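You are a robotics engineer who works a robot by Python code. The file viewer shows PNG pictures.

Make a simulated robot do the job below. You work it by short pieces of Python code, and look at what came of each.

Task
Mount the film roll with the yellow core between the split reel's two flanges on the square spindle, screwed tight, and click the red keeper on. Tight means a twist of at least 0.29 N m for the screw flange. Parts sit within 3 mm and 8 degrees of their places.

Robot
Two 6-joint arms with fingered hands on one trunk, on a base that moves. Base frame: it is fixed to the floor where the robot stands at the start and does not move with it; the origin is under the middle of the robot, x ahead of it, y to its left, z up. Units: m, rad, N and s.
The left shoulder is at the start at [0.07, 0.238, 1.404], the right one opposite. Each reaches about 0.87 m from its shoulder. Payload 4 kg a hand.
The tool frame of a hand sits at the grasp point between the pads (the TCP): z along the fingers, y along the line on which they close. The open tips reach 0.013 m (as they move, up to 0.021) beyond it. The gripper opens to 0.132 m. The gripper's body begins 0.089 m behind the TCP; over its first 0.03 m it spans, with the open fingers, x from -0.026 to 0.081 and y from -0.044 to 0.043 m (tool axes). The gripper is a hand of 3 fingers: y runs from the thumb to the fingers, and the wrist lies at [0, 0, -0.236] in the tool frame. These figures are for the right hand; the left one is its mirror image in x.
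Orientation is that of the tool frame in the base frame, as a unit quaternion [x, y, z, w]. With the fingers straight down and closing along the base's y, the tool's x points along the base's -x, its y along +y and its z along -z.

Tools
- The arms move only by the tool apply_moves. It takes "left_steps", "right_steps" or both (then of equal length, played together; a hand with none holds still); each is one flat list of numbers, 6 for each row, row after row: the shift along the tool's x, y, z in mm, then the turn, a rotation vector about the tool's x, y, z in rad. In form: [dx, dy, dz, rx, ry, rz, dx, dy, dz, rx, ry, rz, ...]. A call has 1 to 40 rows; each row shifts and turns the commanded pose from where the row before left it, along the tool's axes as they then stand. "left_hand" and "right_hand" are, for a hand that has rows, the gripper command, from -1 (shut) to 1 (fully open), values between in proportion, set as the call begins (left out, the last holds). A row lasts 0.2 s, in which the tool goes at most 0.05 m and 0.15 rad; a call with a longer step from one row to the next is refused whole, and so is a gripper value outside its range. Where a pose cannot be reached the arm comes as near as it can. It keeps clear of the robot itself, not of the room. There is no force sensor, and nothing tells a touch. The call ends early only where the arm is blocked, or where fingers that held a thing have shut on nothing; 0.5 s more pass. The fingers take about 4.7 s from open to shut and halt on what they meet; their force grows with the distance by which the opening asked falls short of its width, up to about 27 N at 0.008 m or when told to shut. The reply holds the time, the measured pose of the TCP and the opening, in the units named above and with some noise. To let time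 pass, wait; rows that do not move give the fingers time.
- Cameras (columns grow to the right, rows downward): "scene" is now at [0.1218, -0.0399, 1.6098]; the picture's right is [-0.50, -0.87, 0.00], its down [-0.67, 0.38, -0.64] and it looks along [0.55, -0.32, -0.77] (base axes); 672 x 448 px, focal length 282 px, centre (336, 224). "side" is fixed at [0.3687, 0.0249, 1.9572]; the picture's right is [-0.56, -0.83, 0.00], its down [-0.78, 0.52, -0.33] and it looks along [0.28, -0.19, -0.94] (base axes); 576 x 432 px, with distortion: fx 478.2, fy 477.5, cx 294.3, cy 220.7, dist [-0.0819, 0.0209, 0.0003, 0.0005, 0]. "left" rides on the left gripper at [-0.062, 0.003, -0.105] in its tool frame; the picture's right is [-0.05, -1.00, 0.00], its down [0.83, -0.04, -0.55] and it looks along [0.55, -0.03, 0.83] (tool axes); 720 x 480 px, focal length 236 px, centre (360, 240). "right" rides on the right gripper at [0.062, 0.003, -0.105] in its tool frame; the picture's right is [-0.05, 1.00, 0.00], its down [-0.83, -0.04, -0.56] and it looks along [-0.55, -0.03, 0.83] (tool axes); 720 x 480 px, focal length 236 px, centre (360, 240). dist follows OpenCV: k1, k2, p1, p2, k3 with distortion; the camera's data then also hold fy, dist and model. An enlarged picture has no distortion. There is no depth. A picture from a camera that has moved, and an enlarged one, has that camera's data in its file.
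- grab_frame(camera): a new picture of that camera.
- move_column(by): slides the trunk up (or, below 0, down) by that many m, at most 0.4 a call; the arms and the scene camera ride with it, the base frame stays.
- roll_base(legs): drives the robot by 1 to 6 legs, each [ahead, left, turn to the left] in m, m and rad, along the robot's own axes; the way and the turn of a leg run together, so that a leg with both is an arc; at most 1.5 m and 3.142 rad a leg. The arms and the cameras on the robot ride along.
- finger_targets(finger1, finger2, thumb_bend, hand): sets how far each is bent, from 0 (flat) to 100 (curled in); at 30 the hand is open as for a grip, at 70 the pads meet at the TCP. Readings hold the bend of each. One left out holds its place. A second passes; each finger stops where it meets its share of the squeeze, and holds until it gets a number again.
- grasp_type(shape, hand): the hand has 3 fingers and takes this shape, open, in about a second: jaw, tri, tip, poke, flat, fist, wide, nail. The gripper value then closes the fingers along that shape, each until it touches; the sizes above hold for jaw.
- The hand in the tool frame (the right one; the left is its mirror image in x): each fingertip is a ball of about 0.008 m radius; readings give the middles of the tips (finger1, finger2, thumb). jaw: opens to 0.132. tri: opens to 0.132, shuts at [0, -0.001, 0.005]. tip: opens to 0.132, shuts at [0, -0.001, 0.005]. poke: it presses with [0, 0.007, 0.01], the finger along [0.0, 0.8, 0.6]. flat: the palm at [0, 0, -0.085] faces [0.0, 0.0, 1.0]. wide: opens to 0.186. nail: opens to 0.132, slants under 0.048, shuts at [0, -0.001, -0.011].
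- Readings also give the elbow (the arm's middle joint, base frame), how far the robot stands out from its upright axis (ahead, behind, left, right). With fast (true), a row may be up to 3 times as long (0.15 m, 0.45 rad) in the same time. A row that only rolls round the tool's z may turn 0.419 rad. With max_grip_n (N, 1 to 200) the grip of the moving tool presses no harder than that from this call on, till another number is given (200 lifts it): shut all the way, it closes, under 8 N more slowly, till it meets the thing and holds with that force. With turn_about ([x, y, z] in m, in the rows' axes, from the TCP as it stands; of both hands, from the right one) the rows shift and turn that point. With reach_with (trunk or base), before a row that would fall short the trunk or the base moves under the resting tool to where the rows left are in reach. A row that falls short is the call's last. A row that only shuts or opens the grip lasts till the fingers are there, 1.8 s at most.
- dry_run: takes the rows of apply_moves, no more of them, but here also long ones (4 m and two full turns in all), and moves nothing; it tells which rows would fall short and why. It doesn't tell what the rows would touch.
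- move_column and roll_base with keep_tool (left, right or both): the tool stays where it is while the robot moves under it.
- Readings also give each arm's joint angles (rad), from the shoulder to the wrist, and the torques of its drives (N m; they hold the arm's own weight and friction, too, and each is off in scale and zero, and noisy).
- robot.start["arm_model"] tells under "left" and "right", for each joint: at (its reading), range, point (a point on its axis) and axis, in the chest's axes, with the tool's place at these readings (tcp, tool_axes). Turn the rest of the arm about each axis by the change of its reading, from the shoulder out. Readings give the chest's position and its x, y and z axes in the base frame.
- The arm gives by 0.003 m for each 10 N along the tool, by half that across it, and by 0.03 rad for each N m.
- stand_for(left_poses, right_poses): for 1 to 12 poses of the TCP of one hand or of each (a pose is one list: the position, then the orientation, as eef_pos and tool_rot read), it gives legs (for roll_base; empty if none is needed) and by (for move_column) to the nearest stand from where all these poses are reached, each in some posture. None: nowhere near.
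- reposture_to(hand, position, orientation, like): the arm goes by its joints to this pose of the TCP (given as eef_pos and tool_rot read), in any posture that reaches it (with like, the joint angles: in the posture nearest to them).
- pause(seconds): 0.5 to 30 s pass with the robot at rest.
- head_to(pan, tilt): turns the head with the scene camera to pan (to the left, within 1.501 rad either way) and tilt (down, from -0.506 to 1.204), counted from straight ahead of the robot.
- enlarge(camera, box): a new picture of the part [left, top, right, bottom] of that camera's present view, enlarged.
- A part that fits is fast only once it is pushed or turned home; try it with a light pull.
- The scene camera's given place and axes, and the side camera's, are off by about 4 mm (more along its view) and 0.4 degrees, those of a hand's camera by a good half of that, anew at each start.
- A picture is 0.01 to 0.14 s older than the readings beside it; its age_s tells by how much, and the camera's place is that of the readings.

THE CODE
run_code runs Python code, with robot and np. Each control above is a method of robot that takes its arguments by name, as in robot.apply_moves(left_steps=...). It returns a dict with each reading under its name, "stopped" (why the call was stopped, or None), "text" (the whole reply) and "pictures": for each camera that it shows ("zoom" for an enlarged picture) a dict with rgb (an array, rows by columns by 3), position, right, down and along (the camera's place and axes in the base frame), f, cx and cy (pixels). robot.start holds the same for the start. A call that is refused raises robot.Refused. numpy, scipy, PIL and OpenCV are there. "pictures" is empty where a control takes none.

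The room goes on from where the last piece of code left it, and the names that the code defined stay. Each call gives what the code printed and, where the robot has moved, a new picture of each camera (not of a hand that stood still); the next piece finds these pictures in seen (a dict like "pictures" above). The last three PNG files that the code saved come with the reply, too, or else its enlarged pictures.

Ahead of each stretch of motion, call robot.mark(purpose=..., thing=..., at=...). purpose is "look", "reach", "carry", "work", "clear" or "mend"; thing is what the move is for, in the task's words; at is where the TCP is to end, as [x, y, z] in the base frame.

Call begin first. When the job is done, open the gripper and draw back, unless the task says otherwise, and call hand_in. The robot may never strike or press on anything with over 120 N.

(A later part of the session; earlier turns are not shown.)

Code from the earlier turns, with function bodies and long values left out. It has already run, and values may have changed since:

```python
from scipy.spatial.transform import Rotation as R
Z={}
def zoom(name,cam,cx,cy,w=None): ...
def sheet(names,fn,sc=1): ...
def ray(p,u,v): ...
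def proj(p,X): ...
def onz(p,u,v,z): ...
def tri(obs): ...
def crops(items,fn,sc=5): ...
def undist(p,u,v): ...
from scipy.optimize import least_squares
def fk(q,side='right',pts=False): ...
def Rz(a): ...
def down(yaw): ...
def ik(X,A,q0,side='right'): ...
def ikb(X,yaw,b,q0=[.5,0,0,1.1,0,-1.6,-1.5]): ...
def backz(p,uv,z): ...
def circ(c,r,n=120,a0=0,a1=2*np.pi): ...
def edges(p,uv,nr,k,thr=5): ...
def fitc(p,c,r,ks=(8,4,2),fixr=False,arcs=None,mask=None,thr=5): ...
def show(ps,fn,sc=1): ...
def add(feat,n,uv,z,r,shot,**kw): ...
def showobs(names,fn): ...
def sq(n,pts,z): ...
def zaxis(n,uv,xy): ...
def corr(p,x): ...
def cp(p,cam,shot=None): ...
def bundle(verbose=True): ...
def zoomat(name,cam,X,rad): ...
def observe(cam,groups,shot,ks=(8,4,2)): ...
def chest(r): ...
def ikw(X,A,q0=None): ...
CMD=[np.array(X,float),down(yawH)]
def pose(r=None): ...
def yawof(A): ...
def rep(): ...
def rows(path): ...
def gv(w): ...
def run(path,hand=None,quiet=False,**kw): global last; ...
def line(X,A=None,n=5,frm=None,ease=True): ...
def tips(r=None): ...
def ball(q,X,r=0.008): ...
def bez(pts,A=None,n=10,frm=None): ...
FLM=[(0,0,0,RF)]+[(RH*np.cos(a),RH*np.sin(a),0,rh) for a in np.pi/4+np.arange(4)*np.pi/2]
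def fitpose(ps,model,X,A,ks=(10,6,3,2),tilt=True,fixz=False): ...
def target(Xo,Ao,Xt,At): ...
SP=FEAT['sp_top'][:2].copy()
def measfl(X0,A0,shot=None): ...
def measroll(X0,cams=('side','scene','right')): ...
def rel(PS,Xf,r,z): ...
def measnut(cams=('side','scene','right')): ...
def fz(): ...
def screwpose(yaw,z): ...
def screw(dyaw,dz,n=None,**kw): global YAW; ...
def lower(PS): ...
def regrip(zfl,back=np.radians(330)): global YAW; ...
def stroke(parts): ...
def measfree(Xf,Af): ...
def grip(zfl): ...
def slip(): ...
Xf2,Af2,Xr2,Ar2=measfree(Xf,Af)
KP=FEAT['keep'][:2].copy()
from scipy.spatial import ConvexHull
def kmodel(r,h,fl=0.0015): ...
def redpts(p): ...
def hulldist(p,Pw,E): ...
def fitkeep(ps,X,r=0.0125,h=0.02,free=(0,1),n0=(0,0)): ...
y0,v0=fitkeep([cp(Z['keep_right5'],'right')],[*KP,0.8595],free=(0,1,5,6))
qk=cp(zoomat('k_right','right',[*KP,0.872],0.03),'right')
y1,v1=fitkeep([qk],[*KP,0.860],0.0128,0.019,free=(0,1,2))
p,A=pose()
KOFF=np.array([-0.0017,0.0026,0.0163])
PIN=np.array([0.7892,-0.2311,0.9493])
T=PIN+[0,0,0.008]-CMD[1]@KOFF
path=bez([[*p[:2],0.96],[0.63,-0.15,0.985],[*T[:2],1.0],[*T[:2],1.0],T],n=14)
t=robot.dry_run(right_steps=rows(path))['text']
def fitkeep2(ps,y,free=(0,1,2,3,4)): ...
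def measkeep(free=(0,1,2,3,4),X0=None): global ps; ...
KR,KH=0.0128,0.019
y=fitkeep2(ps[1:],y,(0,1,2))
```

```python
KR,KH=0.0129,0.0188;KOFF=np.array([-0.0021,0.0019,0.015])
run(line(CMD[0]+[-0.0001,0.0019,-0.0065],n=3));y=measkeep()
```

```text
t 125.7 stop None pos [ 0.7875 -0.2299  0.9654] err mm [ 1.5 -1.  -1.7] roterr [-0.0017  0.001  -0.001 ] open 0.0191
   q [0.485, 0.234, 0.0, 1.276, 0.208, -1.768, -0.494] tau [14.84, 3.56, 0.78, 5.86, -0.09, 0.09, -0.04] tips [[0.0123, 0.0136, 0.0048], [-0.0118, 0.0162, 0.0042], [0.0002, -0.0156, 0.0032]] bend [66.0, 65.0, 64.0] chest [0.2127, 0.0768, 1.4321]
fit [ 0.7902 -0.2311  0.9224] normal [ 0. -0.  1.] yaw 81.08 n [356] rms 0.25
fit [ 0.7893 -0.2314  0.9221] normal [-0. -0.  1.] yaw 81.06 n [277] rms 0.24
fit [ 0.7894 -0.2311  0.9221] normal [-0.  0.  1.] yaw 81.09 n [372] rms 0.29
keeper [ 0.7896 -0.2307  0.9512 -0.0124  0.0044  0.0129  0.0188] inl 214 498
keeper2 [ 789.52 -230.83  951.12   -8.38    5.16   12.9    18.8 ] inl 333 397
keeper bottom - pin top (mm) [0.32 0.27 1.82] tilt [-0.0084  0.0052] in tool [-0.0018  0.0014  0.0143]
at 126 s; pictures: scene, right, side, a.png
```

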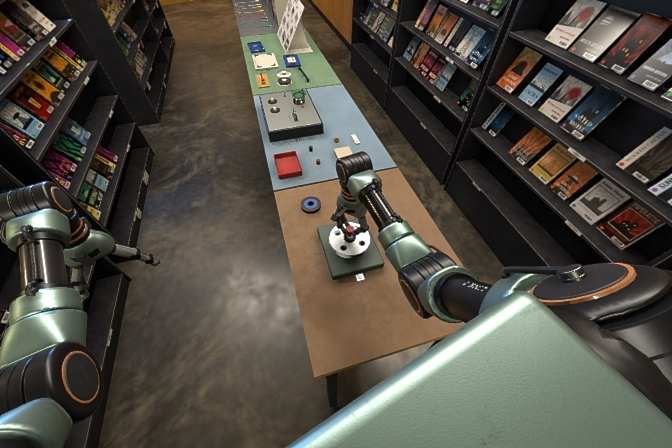

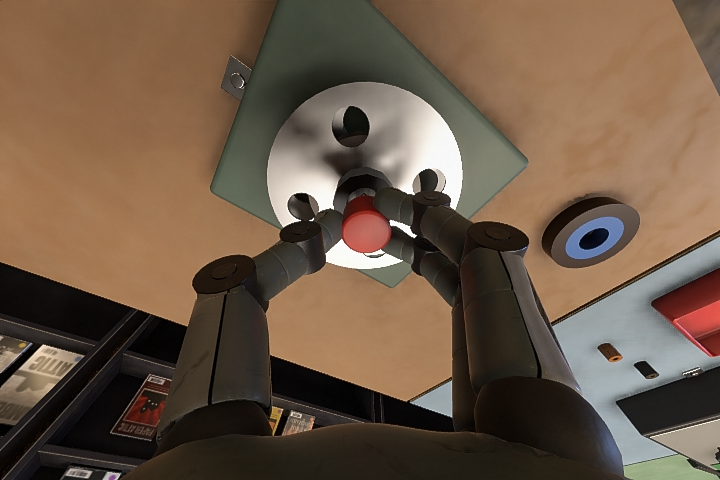

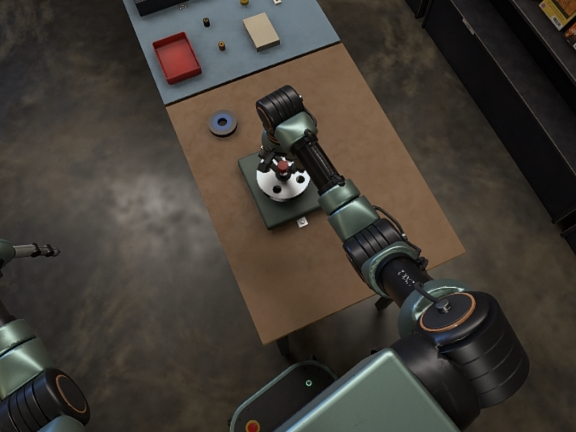

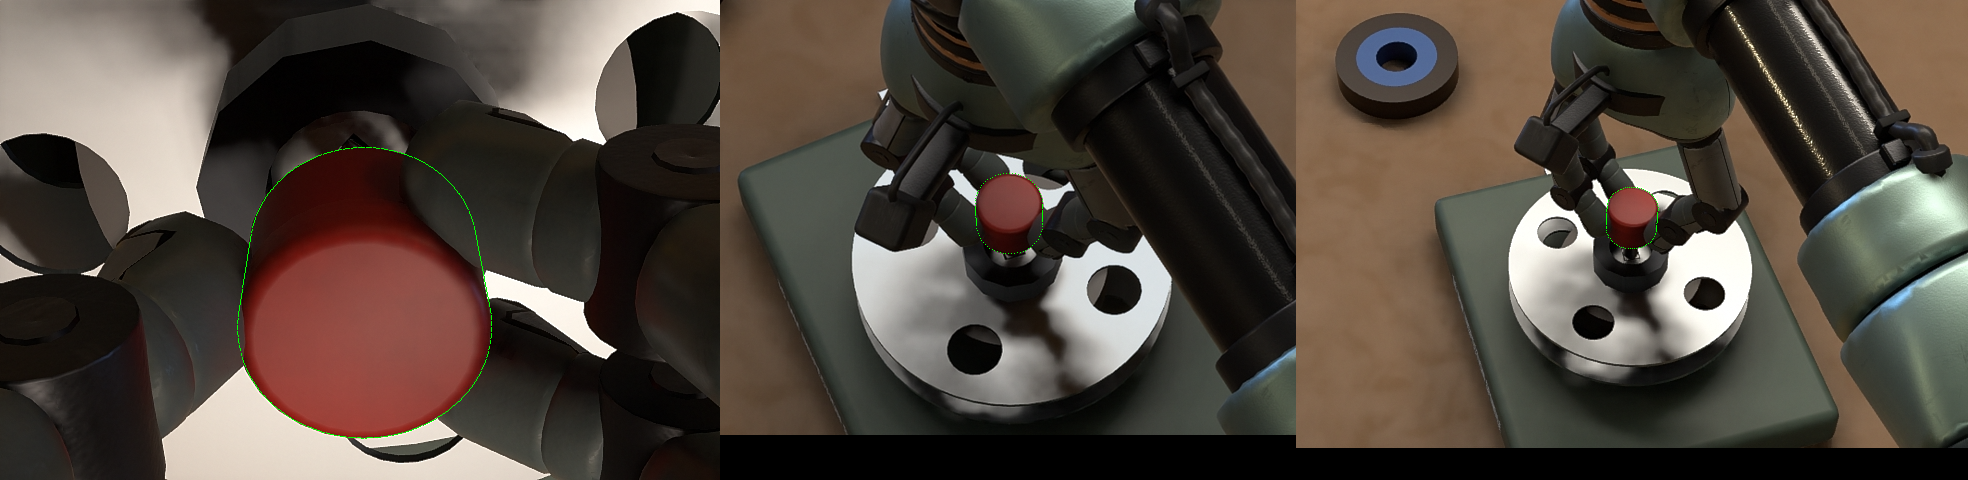

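```python
robot.mark(purpose='work',thing='red keeper',at=[0.787,-0.230,0.951])
run(line(CMD[0]+[0,-0.0002,-0.007],n=4,ease=False));print('Fz',fz());y=measkeep()
```

```text
t 126.9 stop None pos [ 0.7891 -0.2291  0.9566] err mm [ 3.1  0.  -3.5] roterr [-0.0017  0.001  -0.001 ] open 0.0191
   q [0.482, 0.23, 0.0, 1.26, 0.204, -1.747, -0.496] tau [13.78, 2.95, 0.77, 6.28, 0.18, -0.02, -0.05] tips [[0.0123, 0.0136, 0.0048], [-0.0118, 0.0162, 0.0042], [0.0002, -0.0156, 0.0032]] bend [67.0, 65.0, 64.0] chest [0.2127, 0.0768, 1.4321]
Fz (1.6, 0.1)
fit [ 0.79   -0.2315  0.9225] normal [ 0. -0.  1.] yaw 81.06 n [340] rms 0.24
fit [ 0.7893 -0.2314  0.9221] normal [ 0. -0.  1.] yaw 81.07 n [270] rms 0.21
fit [ 0.7894 -0.2311  0.9221] normal [-0.  0.  1.] yaw 81.02 n [368] rms 0.31
keeper [ 0.7892 -0.2303  0.9442  0.0044  0.0038  0.0129  0.0188] inl 207 496
keeper2 [ 789.37 -230.53  944.07  -15.9    17.97   12.9    18.8 ] inl 334 394
keeper bottom - pin top (mm) [ 0.17  0.57 -5.23] tilt [-0.0159  0.018 ] in tool [-0.0014 -0.0004  0.0125]
at 127 s; pictures: scene, right, side, a.png
```

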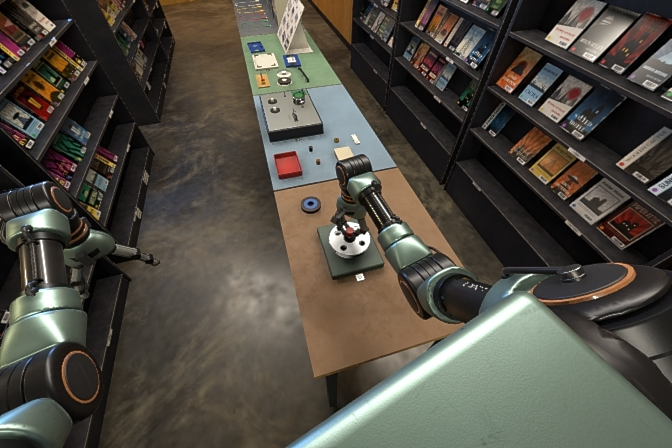

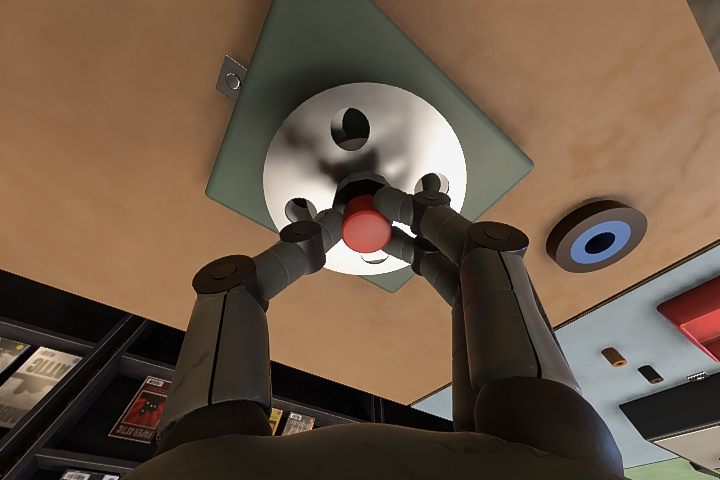

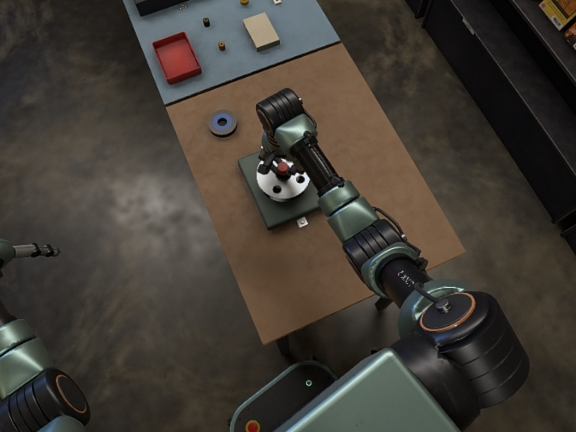

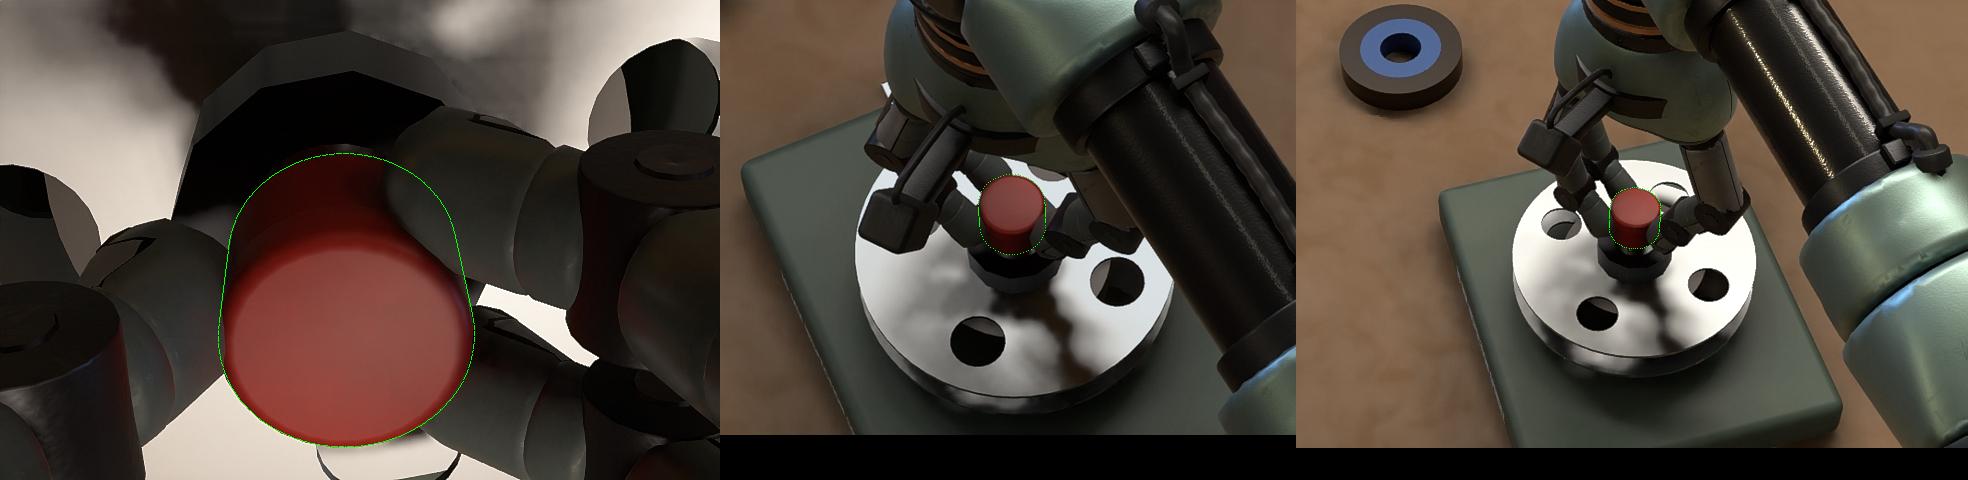

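```python
run(line(CMD[0]+[0,-0.0003,-0.008],n=4,ease=False));print('Fz',fz());y=measkeep(X0=[*PIN[:2],0.938])
```

```text
t 127.9 stop None pos [ 0.7864 -0.2303  0.9524] err mm [ 0.4 -0.9  0.3] roterr [-0.0027 -0.0007 -0.001 ] open 0.0191
   q [0.48, 0.23, 0.0, 1.243, 0.202, -1.726, -0.499] tau [12.33, 3.08, 0.64, 4.76, 0.09, 0.05, -0.08] tips [[0.0123, 0.0136, 0.0048], [-0.0118, 0.0162, 0.0042], [0.0002, -0.0156, 0.0032]] bend [67.0, 65.0, 64.0] chest [0.2124, 0.077, 1.4322]
Fz (4.5, 4.9)
fit [ 0.7902 -0.23    0.9217] normal [0. 0. 1.] yaw 81.15 n [344] rms 0.23
fit [ 0.7893 -0.2314  0.9221] normal [ 0. -0.  1.] yaw 81.07 n [257] rms 0.2
fit [ 0.7895 -0.2311  0.9221] normal [-0.  0.  1.] yaw 81.07 n [375] rms 0.3
keeper [ 0.7892 -0.2305  0.938   0.0133 -0.0215  0.0129  0.0188] inl 211 496
keeper2 [ 789.33 -231.    937.81   -7.94   11.19   12.9    18.8 ] inl 286 377
keeper bottom - pin top (mm) [  0.13   0.1  -11.49] tilt [-0.0079  0.0112] in tool [-0.0019  0.0023  0.0146]
at 128 s; pictures: scene, right, side, a.png
```

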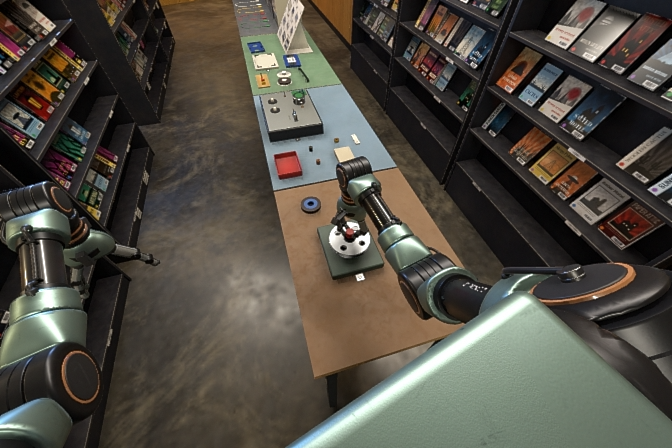

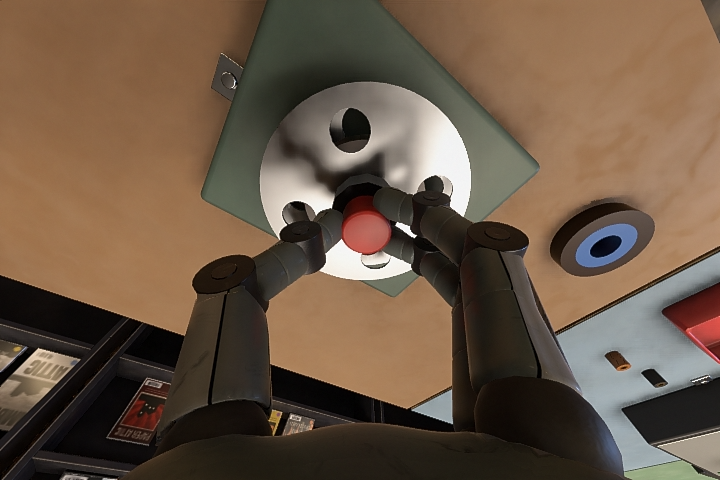

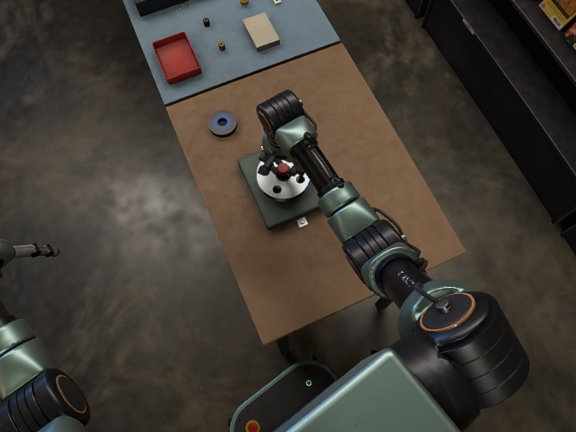

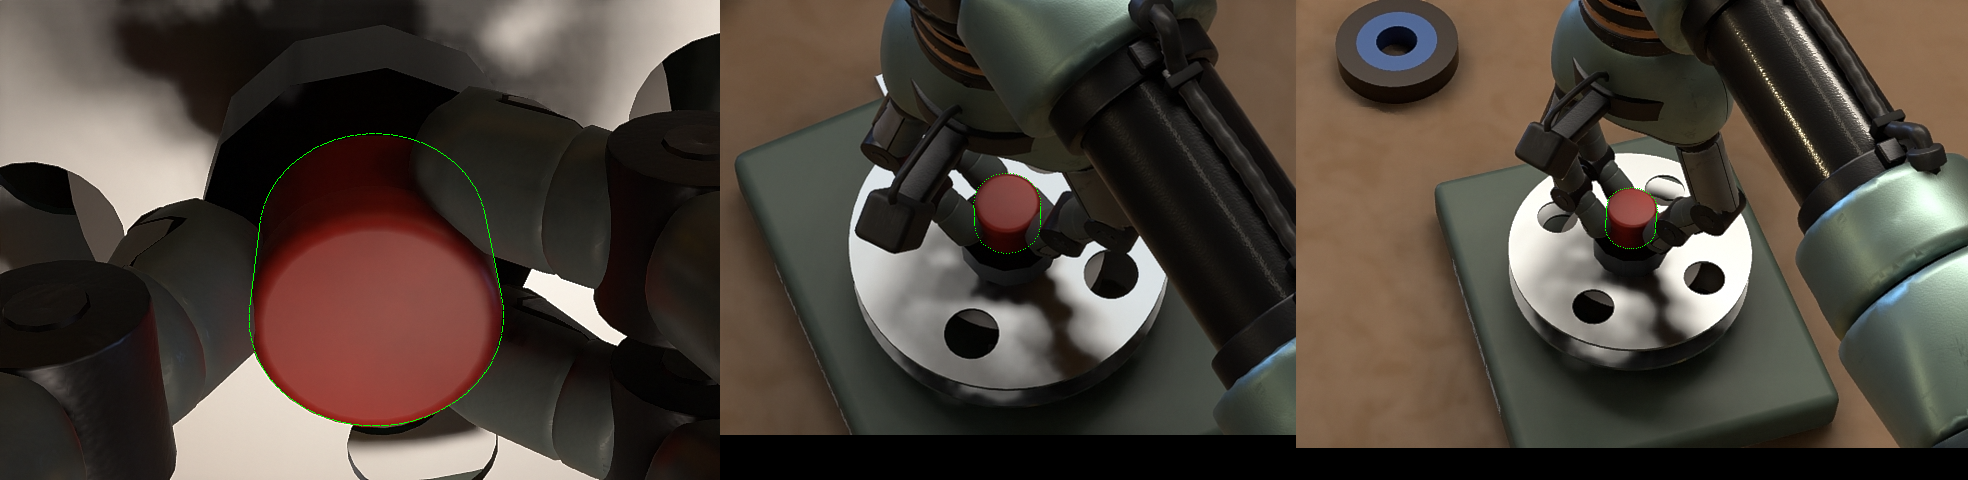

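```python
run(line(CMD[0]+[0,0,-0.004],n=3,ease=False));print('Fz',fz());y=measkeep(X0=[*PIN[:2],0.937])
```

```text
t 128.7 stop None pos [ 0.7866 -0.2307  0.9515] err mm [ 0.6 -1.3  3.4] roterr [-0.0038 -0.0024 -0.001 ] open 0.0191
   q [0.483, 0.229, 0.0, 1.229, 0.201, -1.719, -0.503] tau [10.94, 2.17, 0.76, 2.93, 0.08, 0.57, -0.1] tips [[0.0126, 0.0139, 0.0038], [-0.0118, 0.0162, 0.0042], [0.0002, -0.0156, 0.0032]] bend [67.0, 65.0, 64.0] chest [0.211, 0.0779, 1.4325]
Fz (7.2, 10.7)
fit [ 0.7901 -0.2304  0.9219] normal [0. 0. 1.] yaw 81.21 n [344] rms 0.24
fit [ 0.7893 -0.2314  0.9221] normal [ 0. -0.  1.] yaw 81.08 n [248] rms 0.21
fit [ 0.7894 -0.231   0.9221] normal [-0.  0.  1.] yaw 81.07 n [374] rms 0.27
keeper [ 0.7889 -0.2305  0.9372  0.0254 -0.0307  0.0129  0.0188] inl 221 510
keeper2 [ 789.1  -230.99  937.05    1.78    5.59   12.9    18.8 ] inl 304 366
keeper bottom - pin top (mm) [ -0.1    0.11 -12.25] tilt [0.0018 0.0056] in tool [-0.0014  0.0021  0.0145]
at 129 s; pictures: scene, side, a.png
```

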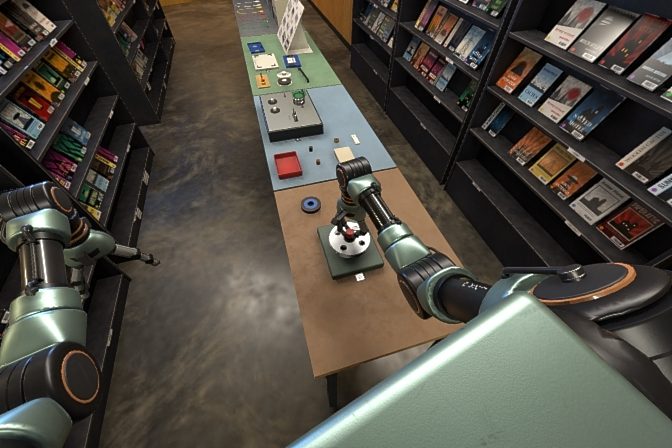

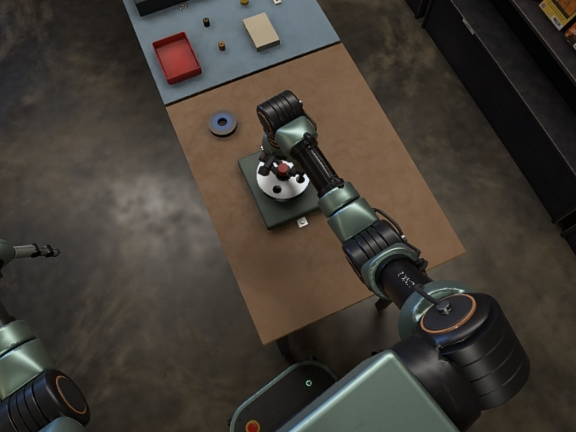

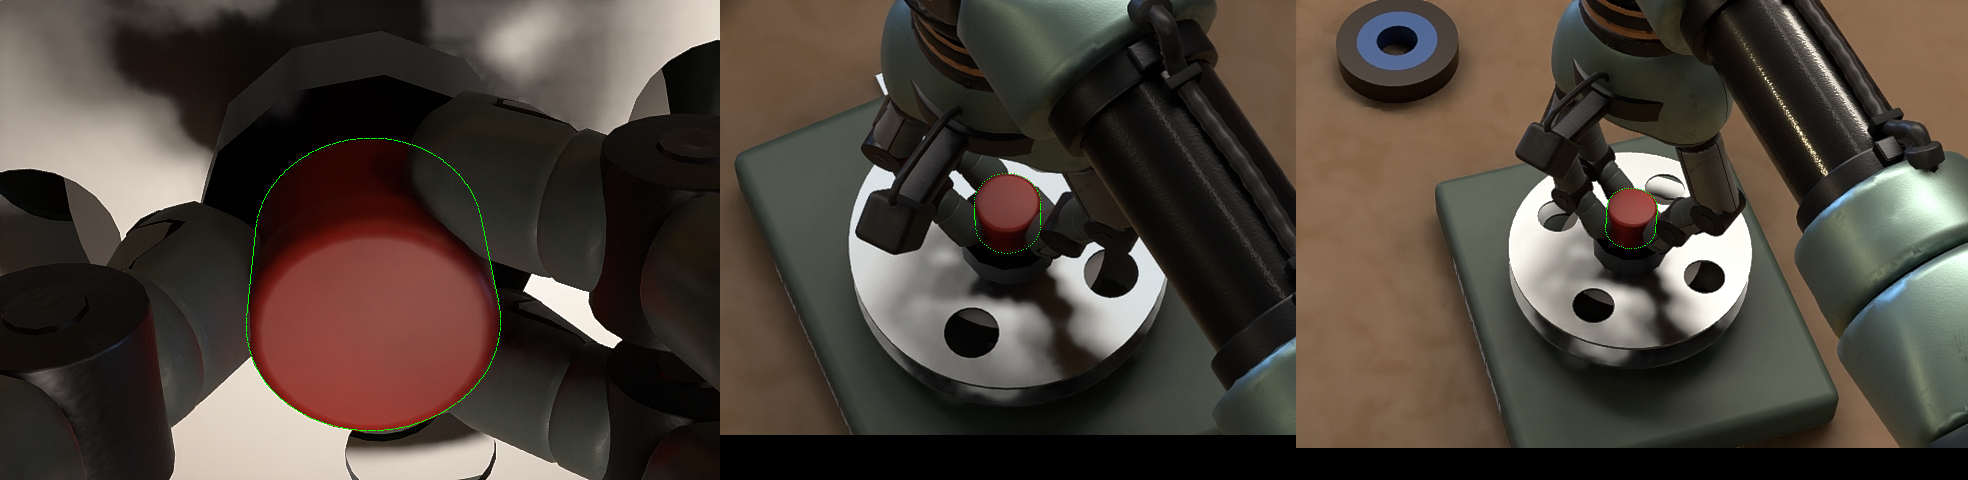

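```python
run(line(CMD[0]+[0,0,-0.004],n=3,ease=False));print('Fz',fz());y=measkeep(X0=[*PIN[:2],0.937])
```

```text
t 129.4 stop None pos [ 0.7867 -0.2306  0.951 ] err mm [ 0.7 -1.2  6.9] roterr [-0.0038 -0.0024 -0.001 ] open 0.0194
   q [0.485, 0.229, 0.0, 1.223, 0.201, -1.714, -0.504] tau [7.86, 2.75, 0.58, 1.47, 0.22, 0.79, -0.06] tips [[0.0126, 0.0139, 0.0038], [-0.0118, 0.0162, 0.0042], [0.0002, -0.0156, 0.0032]] bend [67.0, 66.0, 64.0] chest [0.2102, 0.0769, 1.4336]
Fz (13.2, 15.3)
fit [ 0.7905 -0.2318  0.9214] normal [-0. -0.  1.] yaw 81.15 n [349] rms 0.22
fit [ 0.7893 -0.2314  0.9221] normal [ 0. -0.  1.] yaw 81.06 n [248] rms 0.2
fit [ 0.7894 -0.231   0.9221] normal [-0.  0.  1.] yaw 81.06 n [371] rms 0.27
keeper [ 0.7889 -0.2306  0.9372  0.0222 -0.0286  0.0129  0.0188] inl 211 521
keeper2 [ 789.04 -231.04  937.05    5.31    4.08   12.9    18.8 ] inl 291 375
keeper bottom - pin top (mm) [ -0.16   0.06 -12.25] tilt [0.0053 0.0041] in tool [-0.0014  0.0019  0.014 ]
at 129 s; pictures: scene, side, a.png
```

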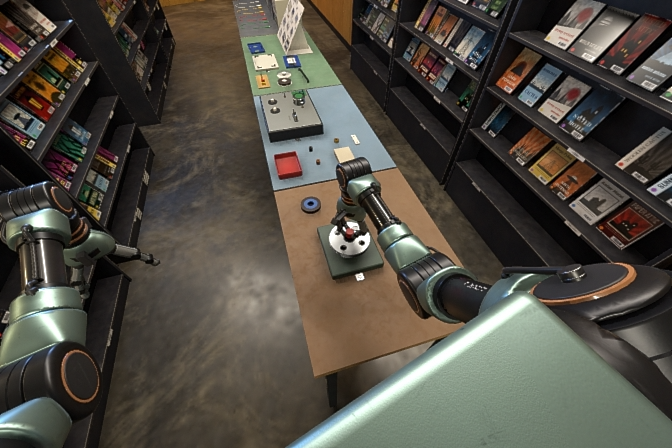

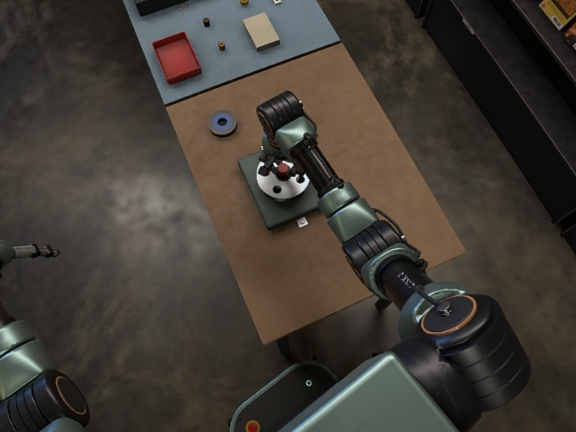

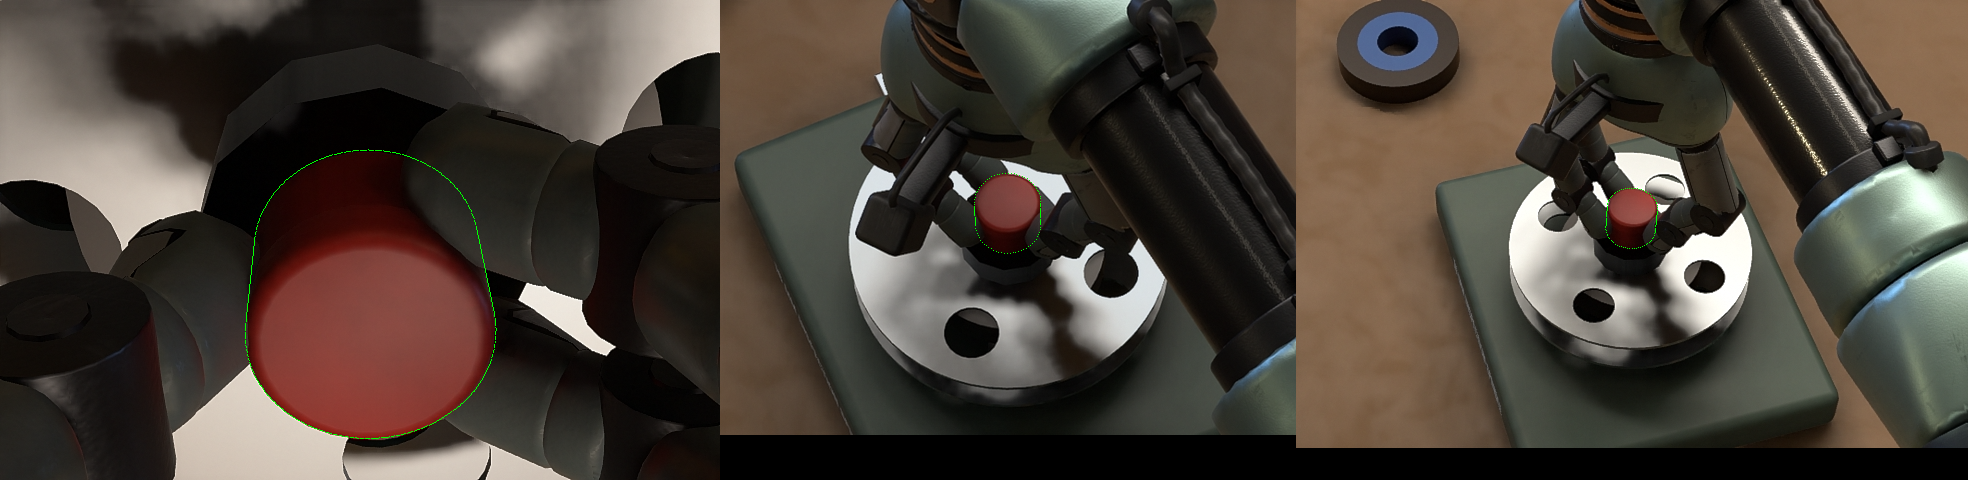

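```python
robot.mark(purpose='work',thing='red keeper',at=[0.787,-0.230,0.953])
run(line(CMD[0]+[0,0,0.007],n=3,ease=False));f=np.mean(fz());print('Fz',fz())
if f>-2.5:
    run(line(CMD[0]+[0,0,min(0.004,(f+3.3)*0.00058)],n=2,ease=False));print('Fz',fz())
y=measkeep(X0=[*PIN[:2],0.937])
```

```text
t 130.2 stop None pos [ 0.7865 -0.2307  0.9517] err mm [ 0.5 -1.3  0.6] roterr [-0.0034  0.0021  0.0017] open 0.0192
   q [0.482, 0.23, 0.0, 1.236, 0.204, -1.724, -0.501] tau [12.92, 4.1, 0.55, 4.42, 0.11, 0.05, -0.08] tips [[0.0126, 0.0139, 0.0038], [-0.0118, 0.0162, 0.0042], [0.0002, -0.0156, 0.0032]] bend [67.0, 65.0, 64.0] chest [0.2113, 0.0776, 1.4317]
Fz (3.3, 6.0)
t 130.8 stop None pos [ 0.7873 -0.2306  0.9518] err mm [ 1.3 -1.2 -3.3] roterr [-0.0031  0.0065 -0.0028] open 0.0187
   q [0.48, 0.23, 0.0, 1.243, 0.204, -1.733, -0.501] tau [16.85, 4.05, 0.68, 7.35, -0.19, -0.15, -0.02] tips [[0.0116, 0.0143, 0.0048], [-0.0122, 0.0165, 0.0046], [0.0002, -0.0156, 0.0032]] bend [66.0, 65.0, 64.0] chest [0.2139, 0.076, 1.4327]
Fz (-4.4, -3.3)
fit [ 0.7904 -0.2308  0.9218] normal [-0.  0.  1.] yaw 81.15 n [343] rms 0.24
fit [ 0.7893 -0.2314  0.9221] normal [ 0. -0.  1.] yaw 81.09 n [256] rms 0.21
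fit [ 0.7895 -0.2311  0.9221] normal [-0.  0.  1.] yaw 81.07 n [374] rms 0.29
keeper [ 0.7889 -0.2305  0.9373  0.0193 -0.0265  0.0129  0.0188] inl 217 498
keeper2 [ 789.08 -230.98  937.04    4.07   -0.17   12.9    18.8 ] inl 324 377
keeper bottom - pin top (mm) [ -0.12   0.12 -12.26] tilt [ 0.0041 -0.0002] in tool [-0.0012  0.0015  0.0148]
at 131 s; pictures: scene, side, a.png
```

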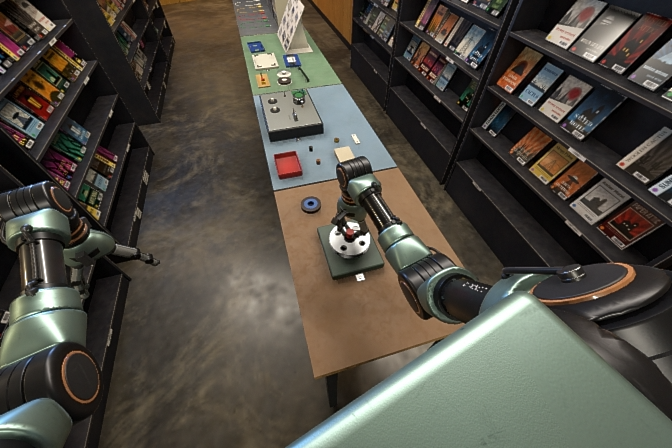

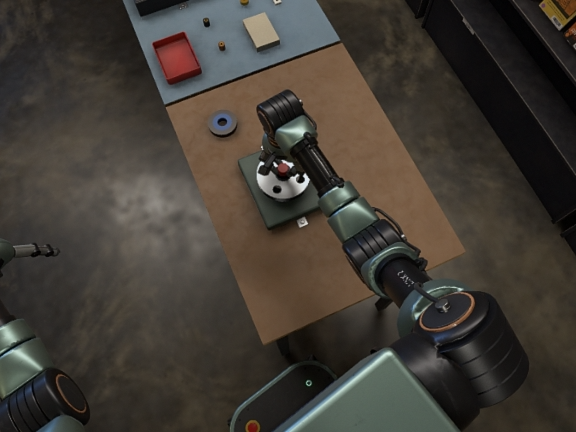

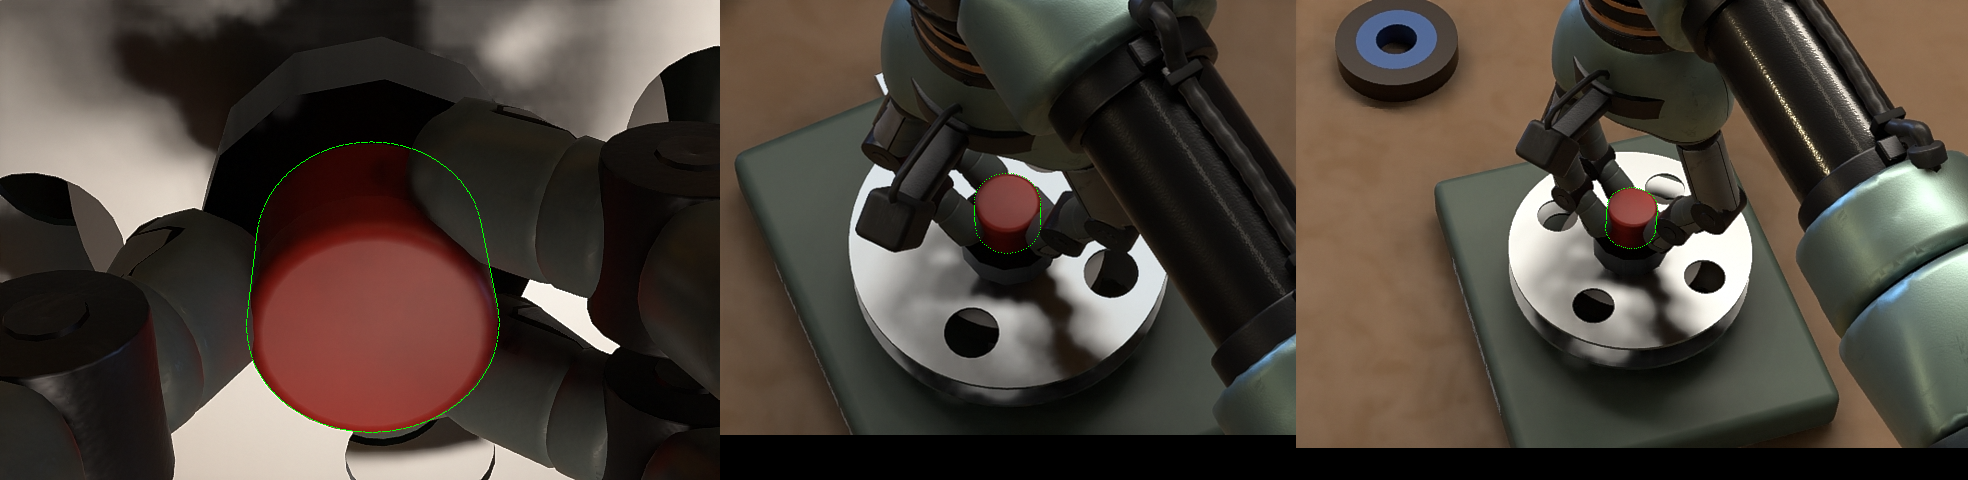

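```python
robot.mark(purpose='clear',thing='red keeper',at=[0.76,-0.33,1.06])
X_=CMD[0]+[0,0,-0.002]
run([(X_,CMD[1])]*3,hand=gv(0.045))
path=bez([[X_[0],X_[1],1.04],[0.76,-0.33,1.06]],n=8)
t=robot.dry_run(right_steps=rows(path))['text'];print(t)
if 'every row' in t: run(path,hand=gv(0.10))
PS={cam:cp(zoomat('t_'+cam,cam,[*SP,0.925],0.068),cam) for cam in('side','scene','right')}
Xa,Aa,v=fitpose([PS['side'],PS['scene']],FLM,[*SP,0.9221],Af2)
y=fitkeep2([PS['side'],PS['scene']],y,(0,1,2))
show([(PS[c],[]) for c in PS],'a.png')
```

```text
t 131.9 stop None pos [ 0.7878 -0.2307  0.9526] err mm [ 1.8 -1.3 -0.5] roterr [-0.0034  0.0021 -0.0028] open 0.0434
   q [0.478, 0.23, 0.0, 1.244, 0.204, -1.73, -0.499] tau [13.89, 4.17, 0.6, 5.73, 0.05, 0.05, -0.05] tips [[0.0122, 0.0301, 0.0052], [-0.0123, 0.0299, 0.005], [-0.0001, -0.0298, 0.0042]] bend [56.0, 57.0, 57.0] chest [0.2127, 0.0772, 1.4329]
every row is in reach
right fingertips at the last pose, as now bent (base frame): [[0.782, -0.305, 1.054], [0.793, -0.326, 1.054], [0.733, -0.344, 1.055]]
t 134.0 stop None pos [ 0.7611 -0.3312  1.0592] err mm [ 1.1 -1.2 -0.8] roterr [-0.0024  0.0038 -0.0028] open 0.0967
   q [0.485, 0.545, 0.0, 1.45, 0.515, -1.951, -0.492] tau [13.94, 7.1, 0.65, 4.82, -0.04, -0.03, -0.1] tips [[0.0116, 0.058, 0.0048], [-0.0122, 0.0562, 0.0047], [-0.001, -0.0589, 0.004]] bend [40.0, 40.0, 41.0] chest [0.2118, 0.0762, 1.4328]
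fit [ 0.7892 -0.2312  0.9224] normal [ 0.     -0.0019  1.    ] yaw 81.13 n [463, 459] rms 0.37
keeper2 [ 788.85 -230.97  937.58    4.07   -0.17   12.9    18.8 ] inl 301 352
at 134 s; pictures: scene, right, side, a.png
```

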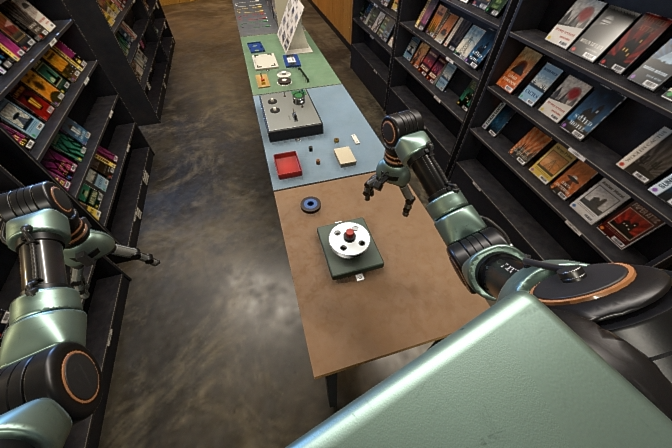

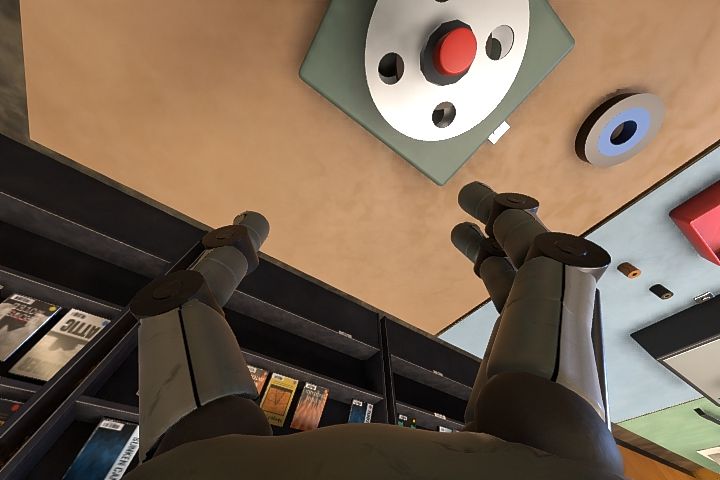

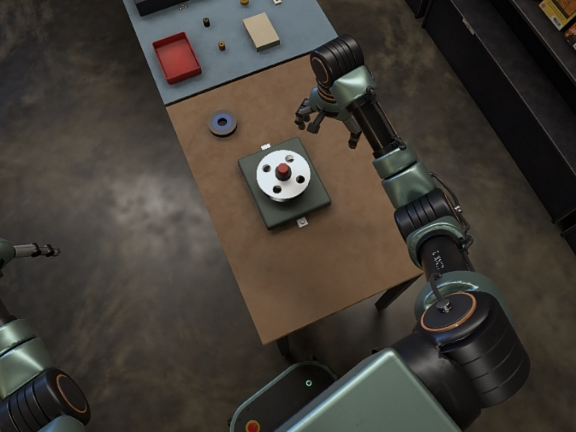

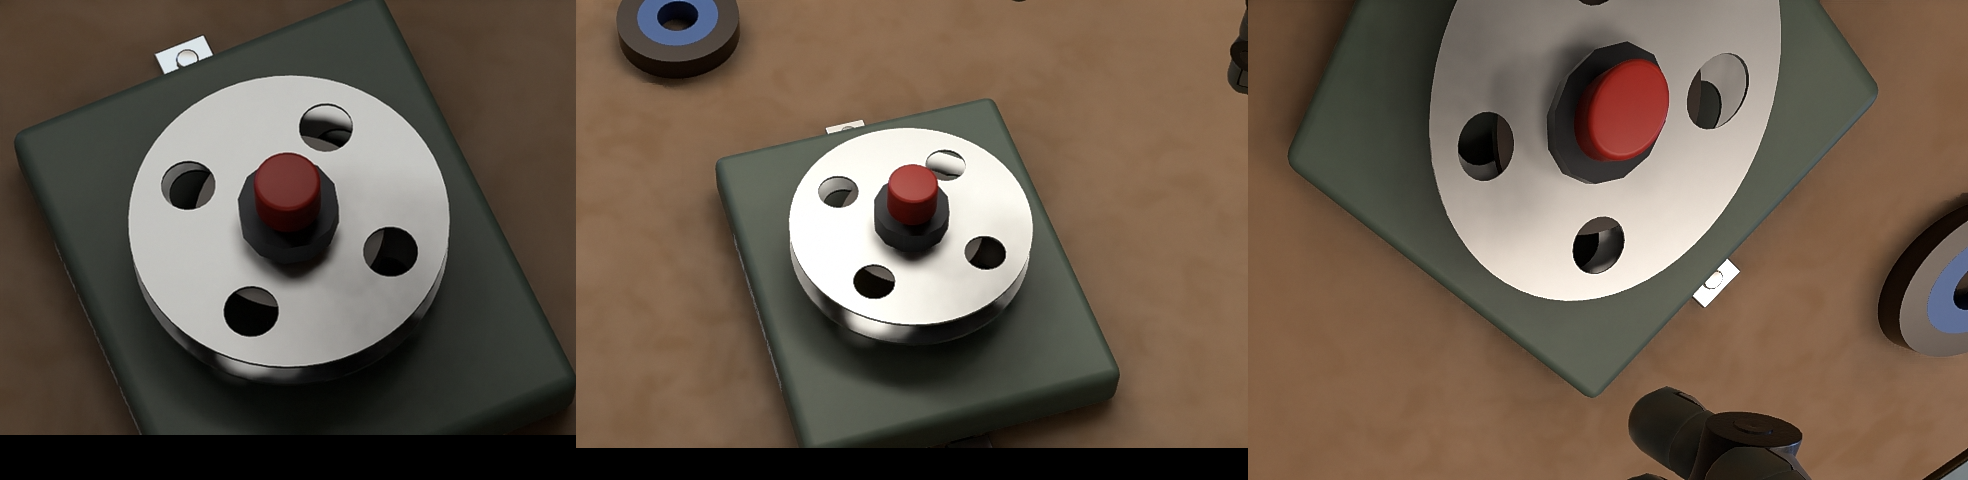

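Request:
hand_in()

```text
Handed in.
```

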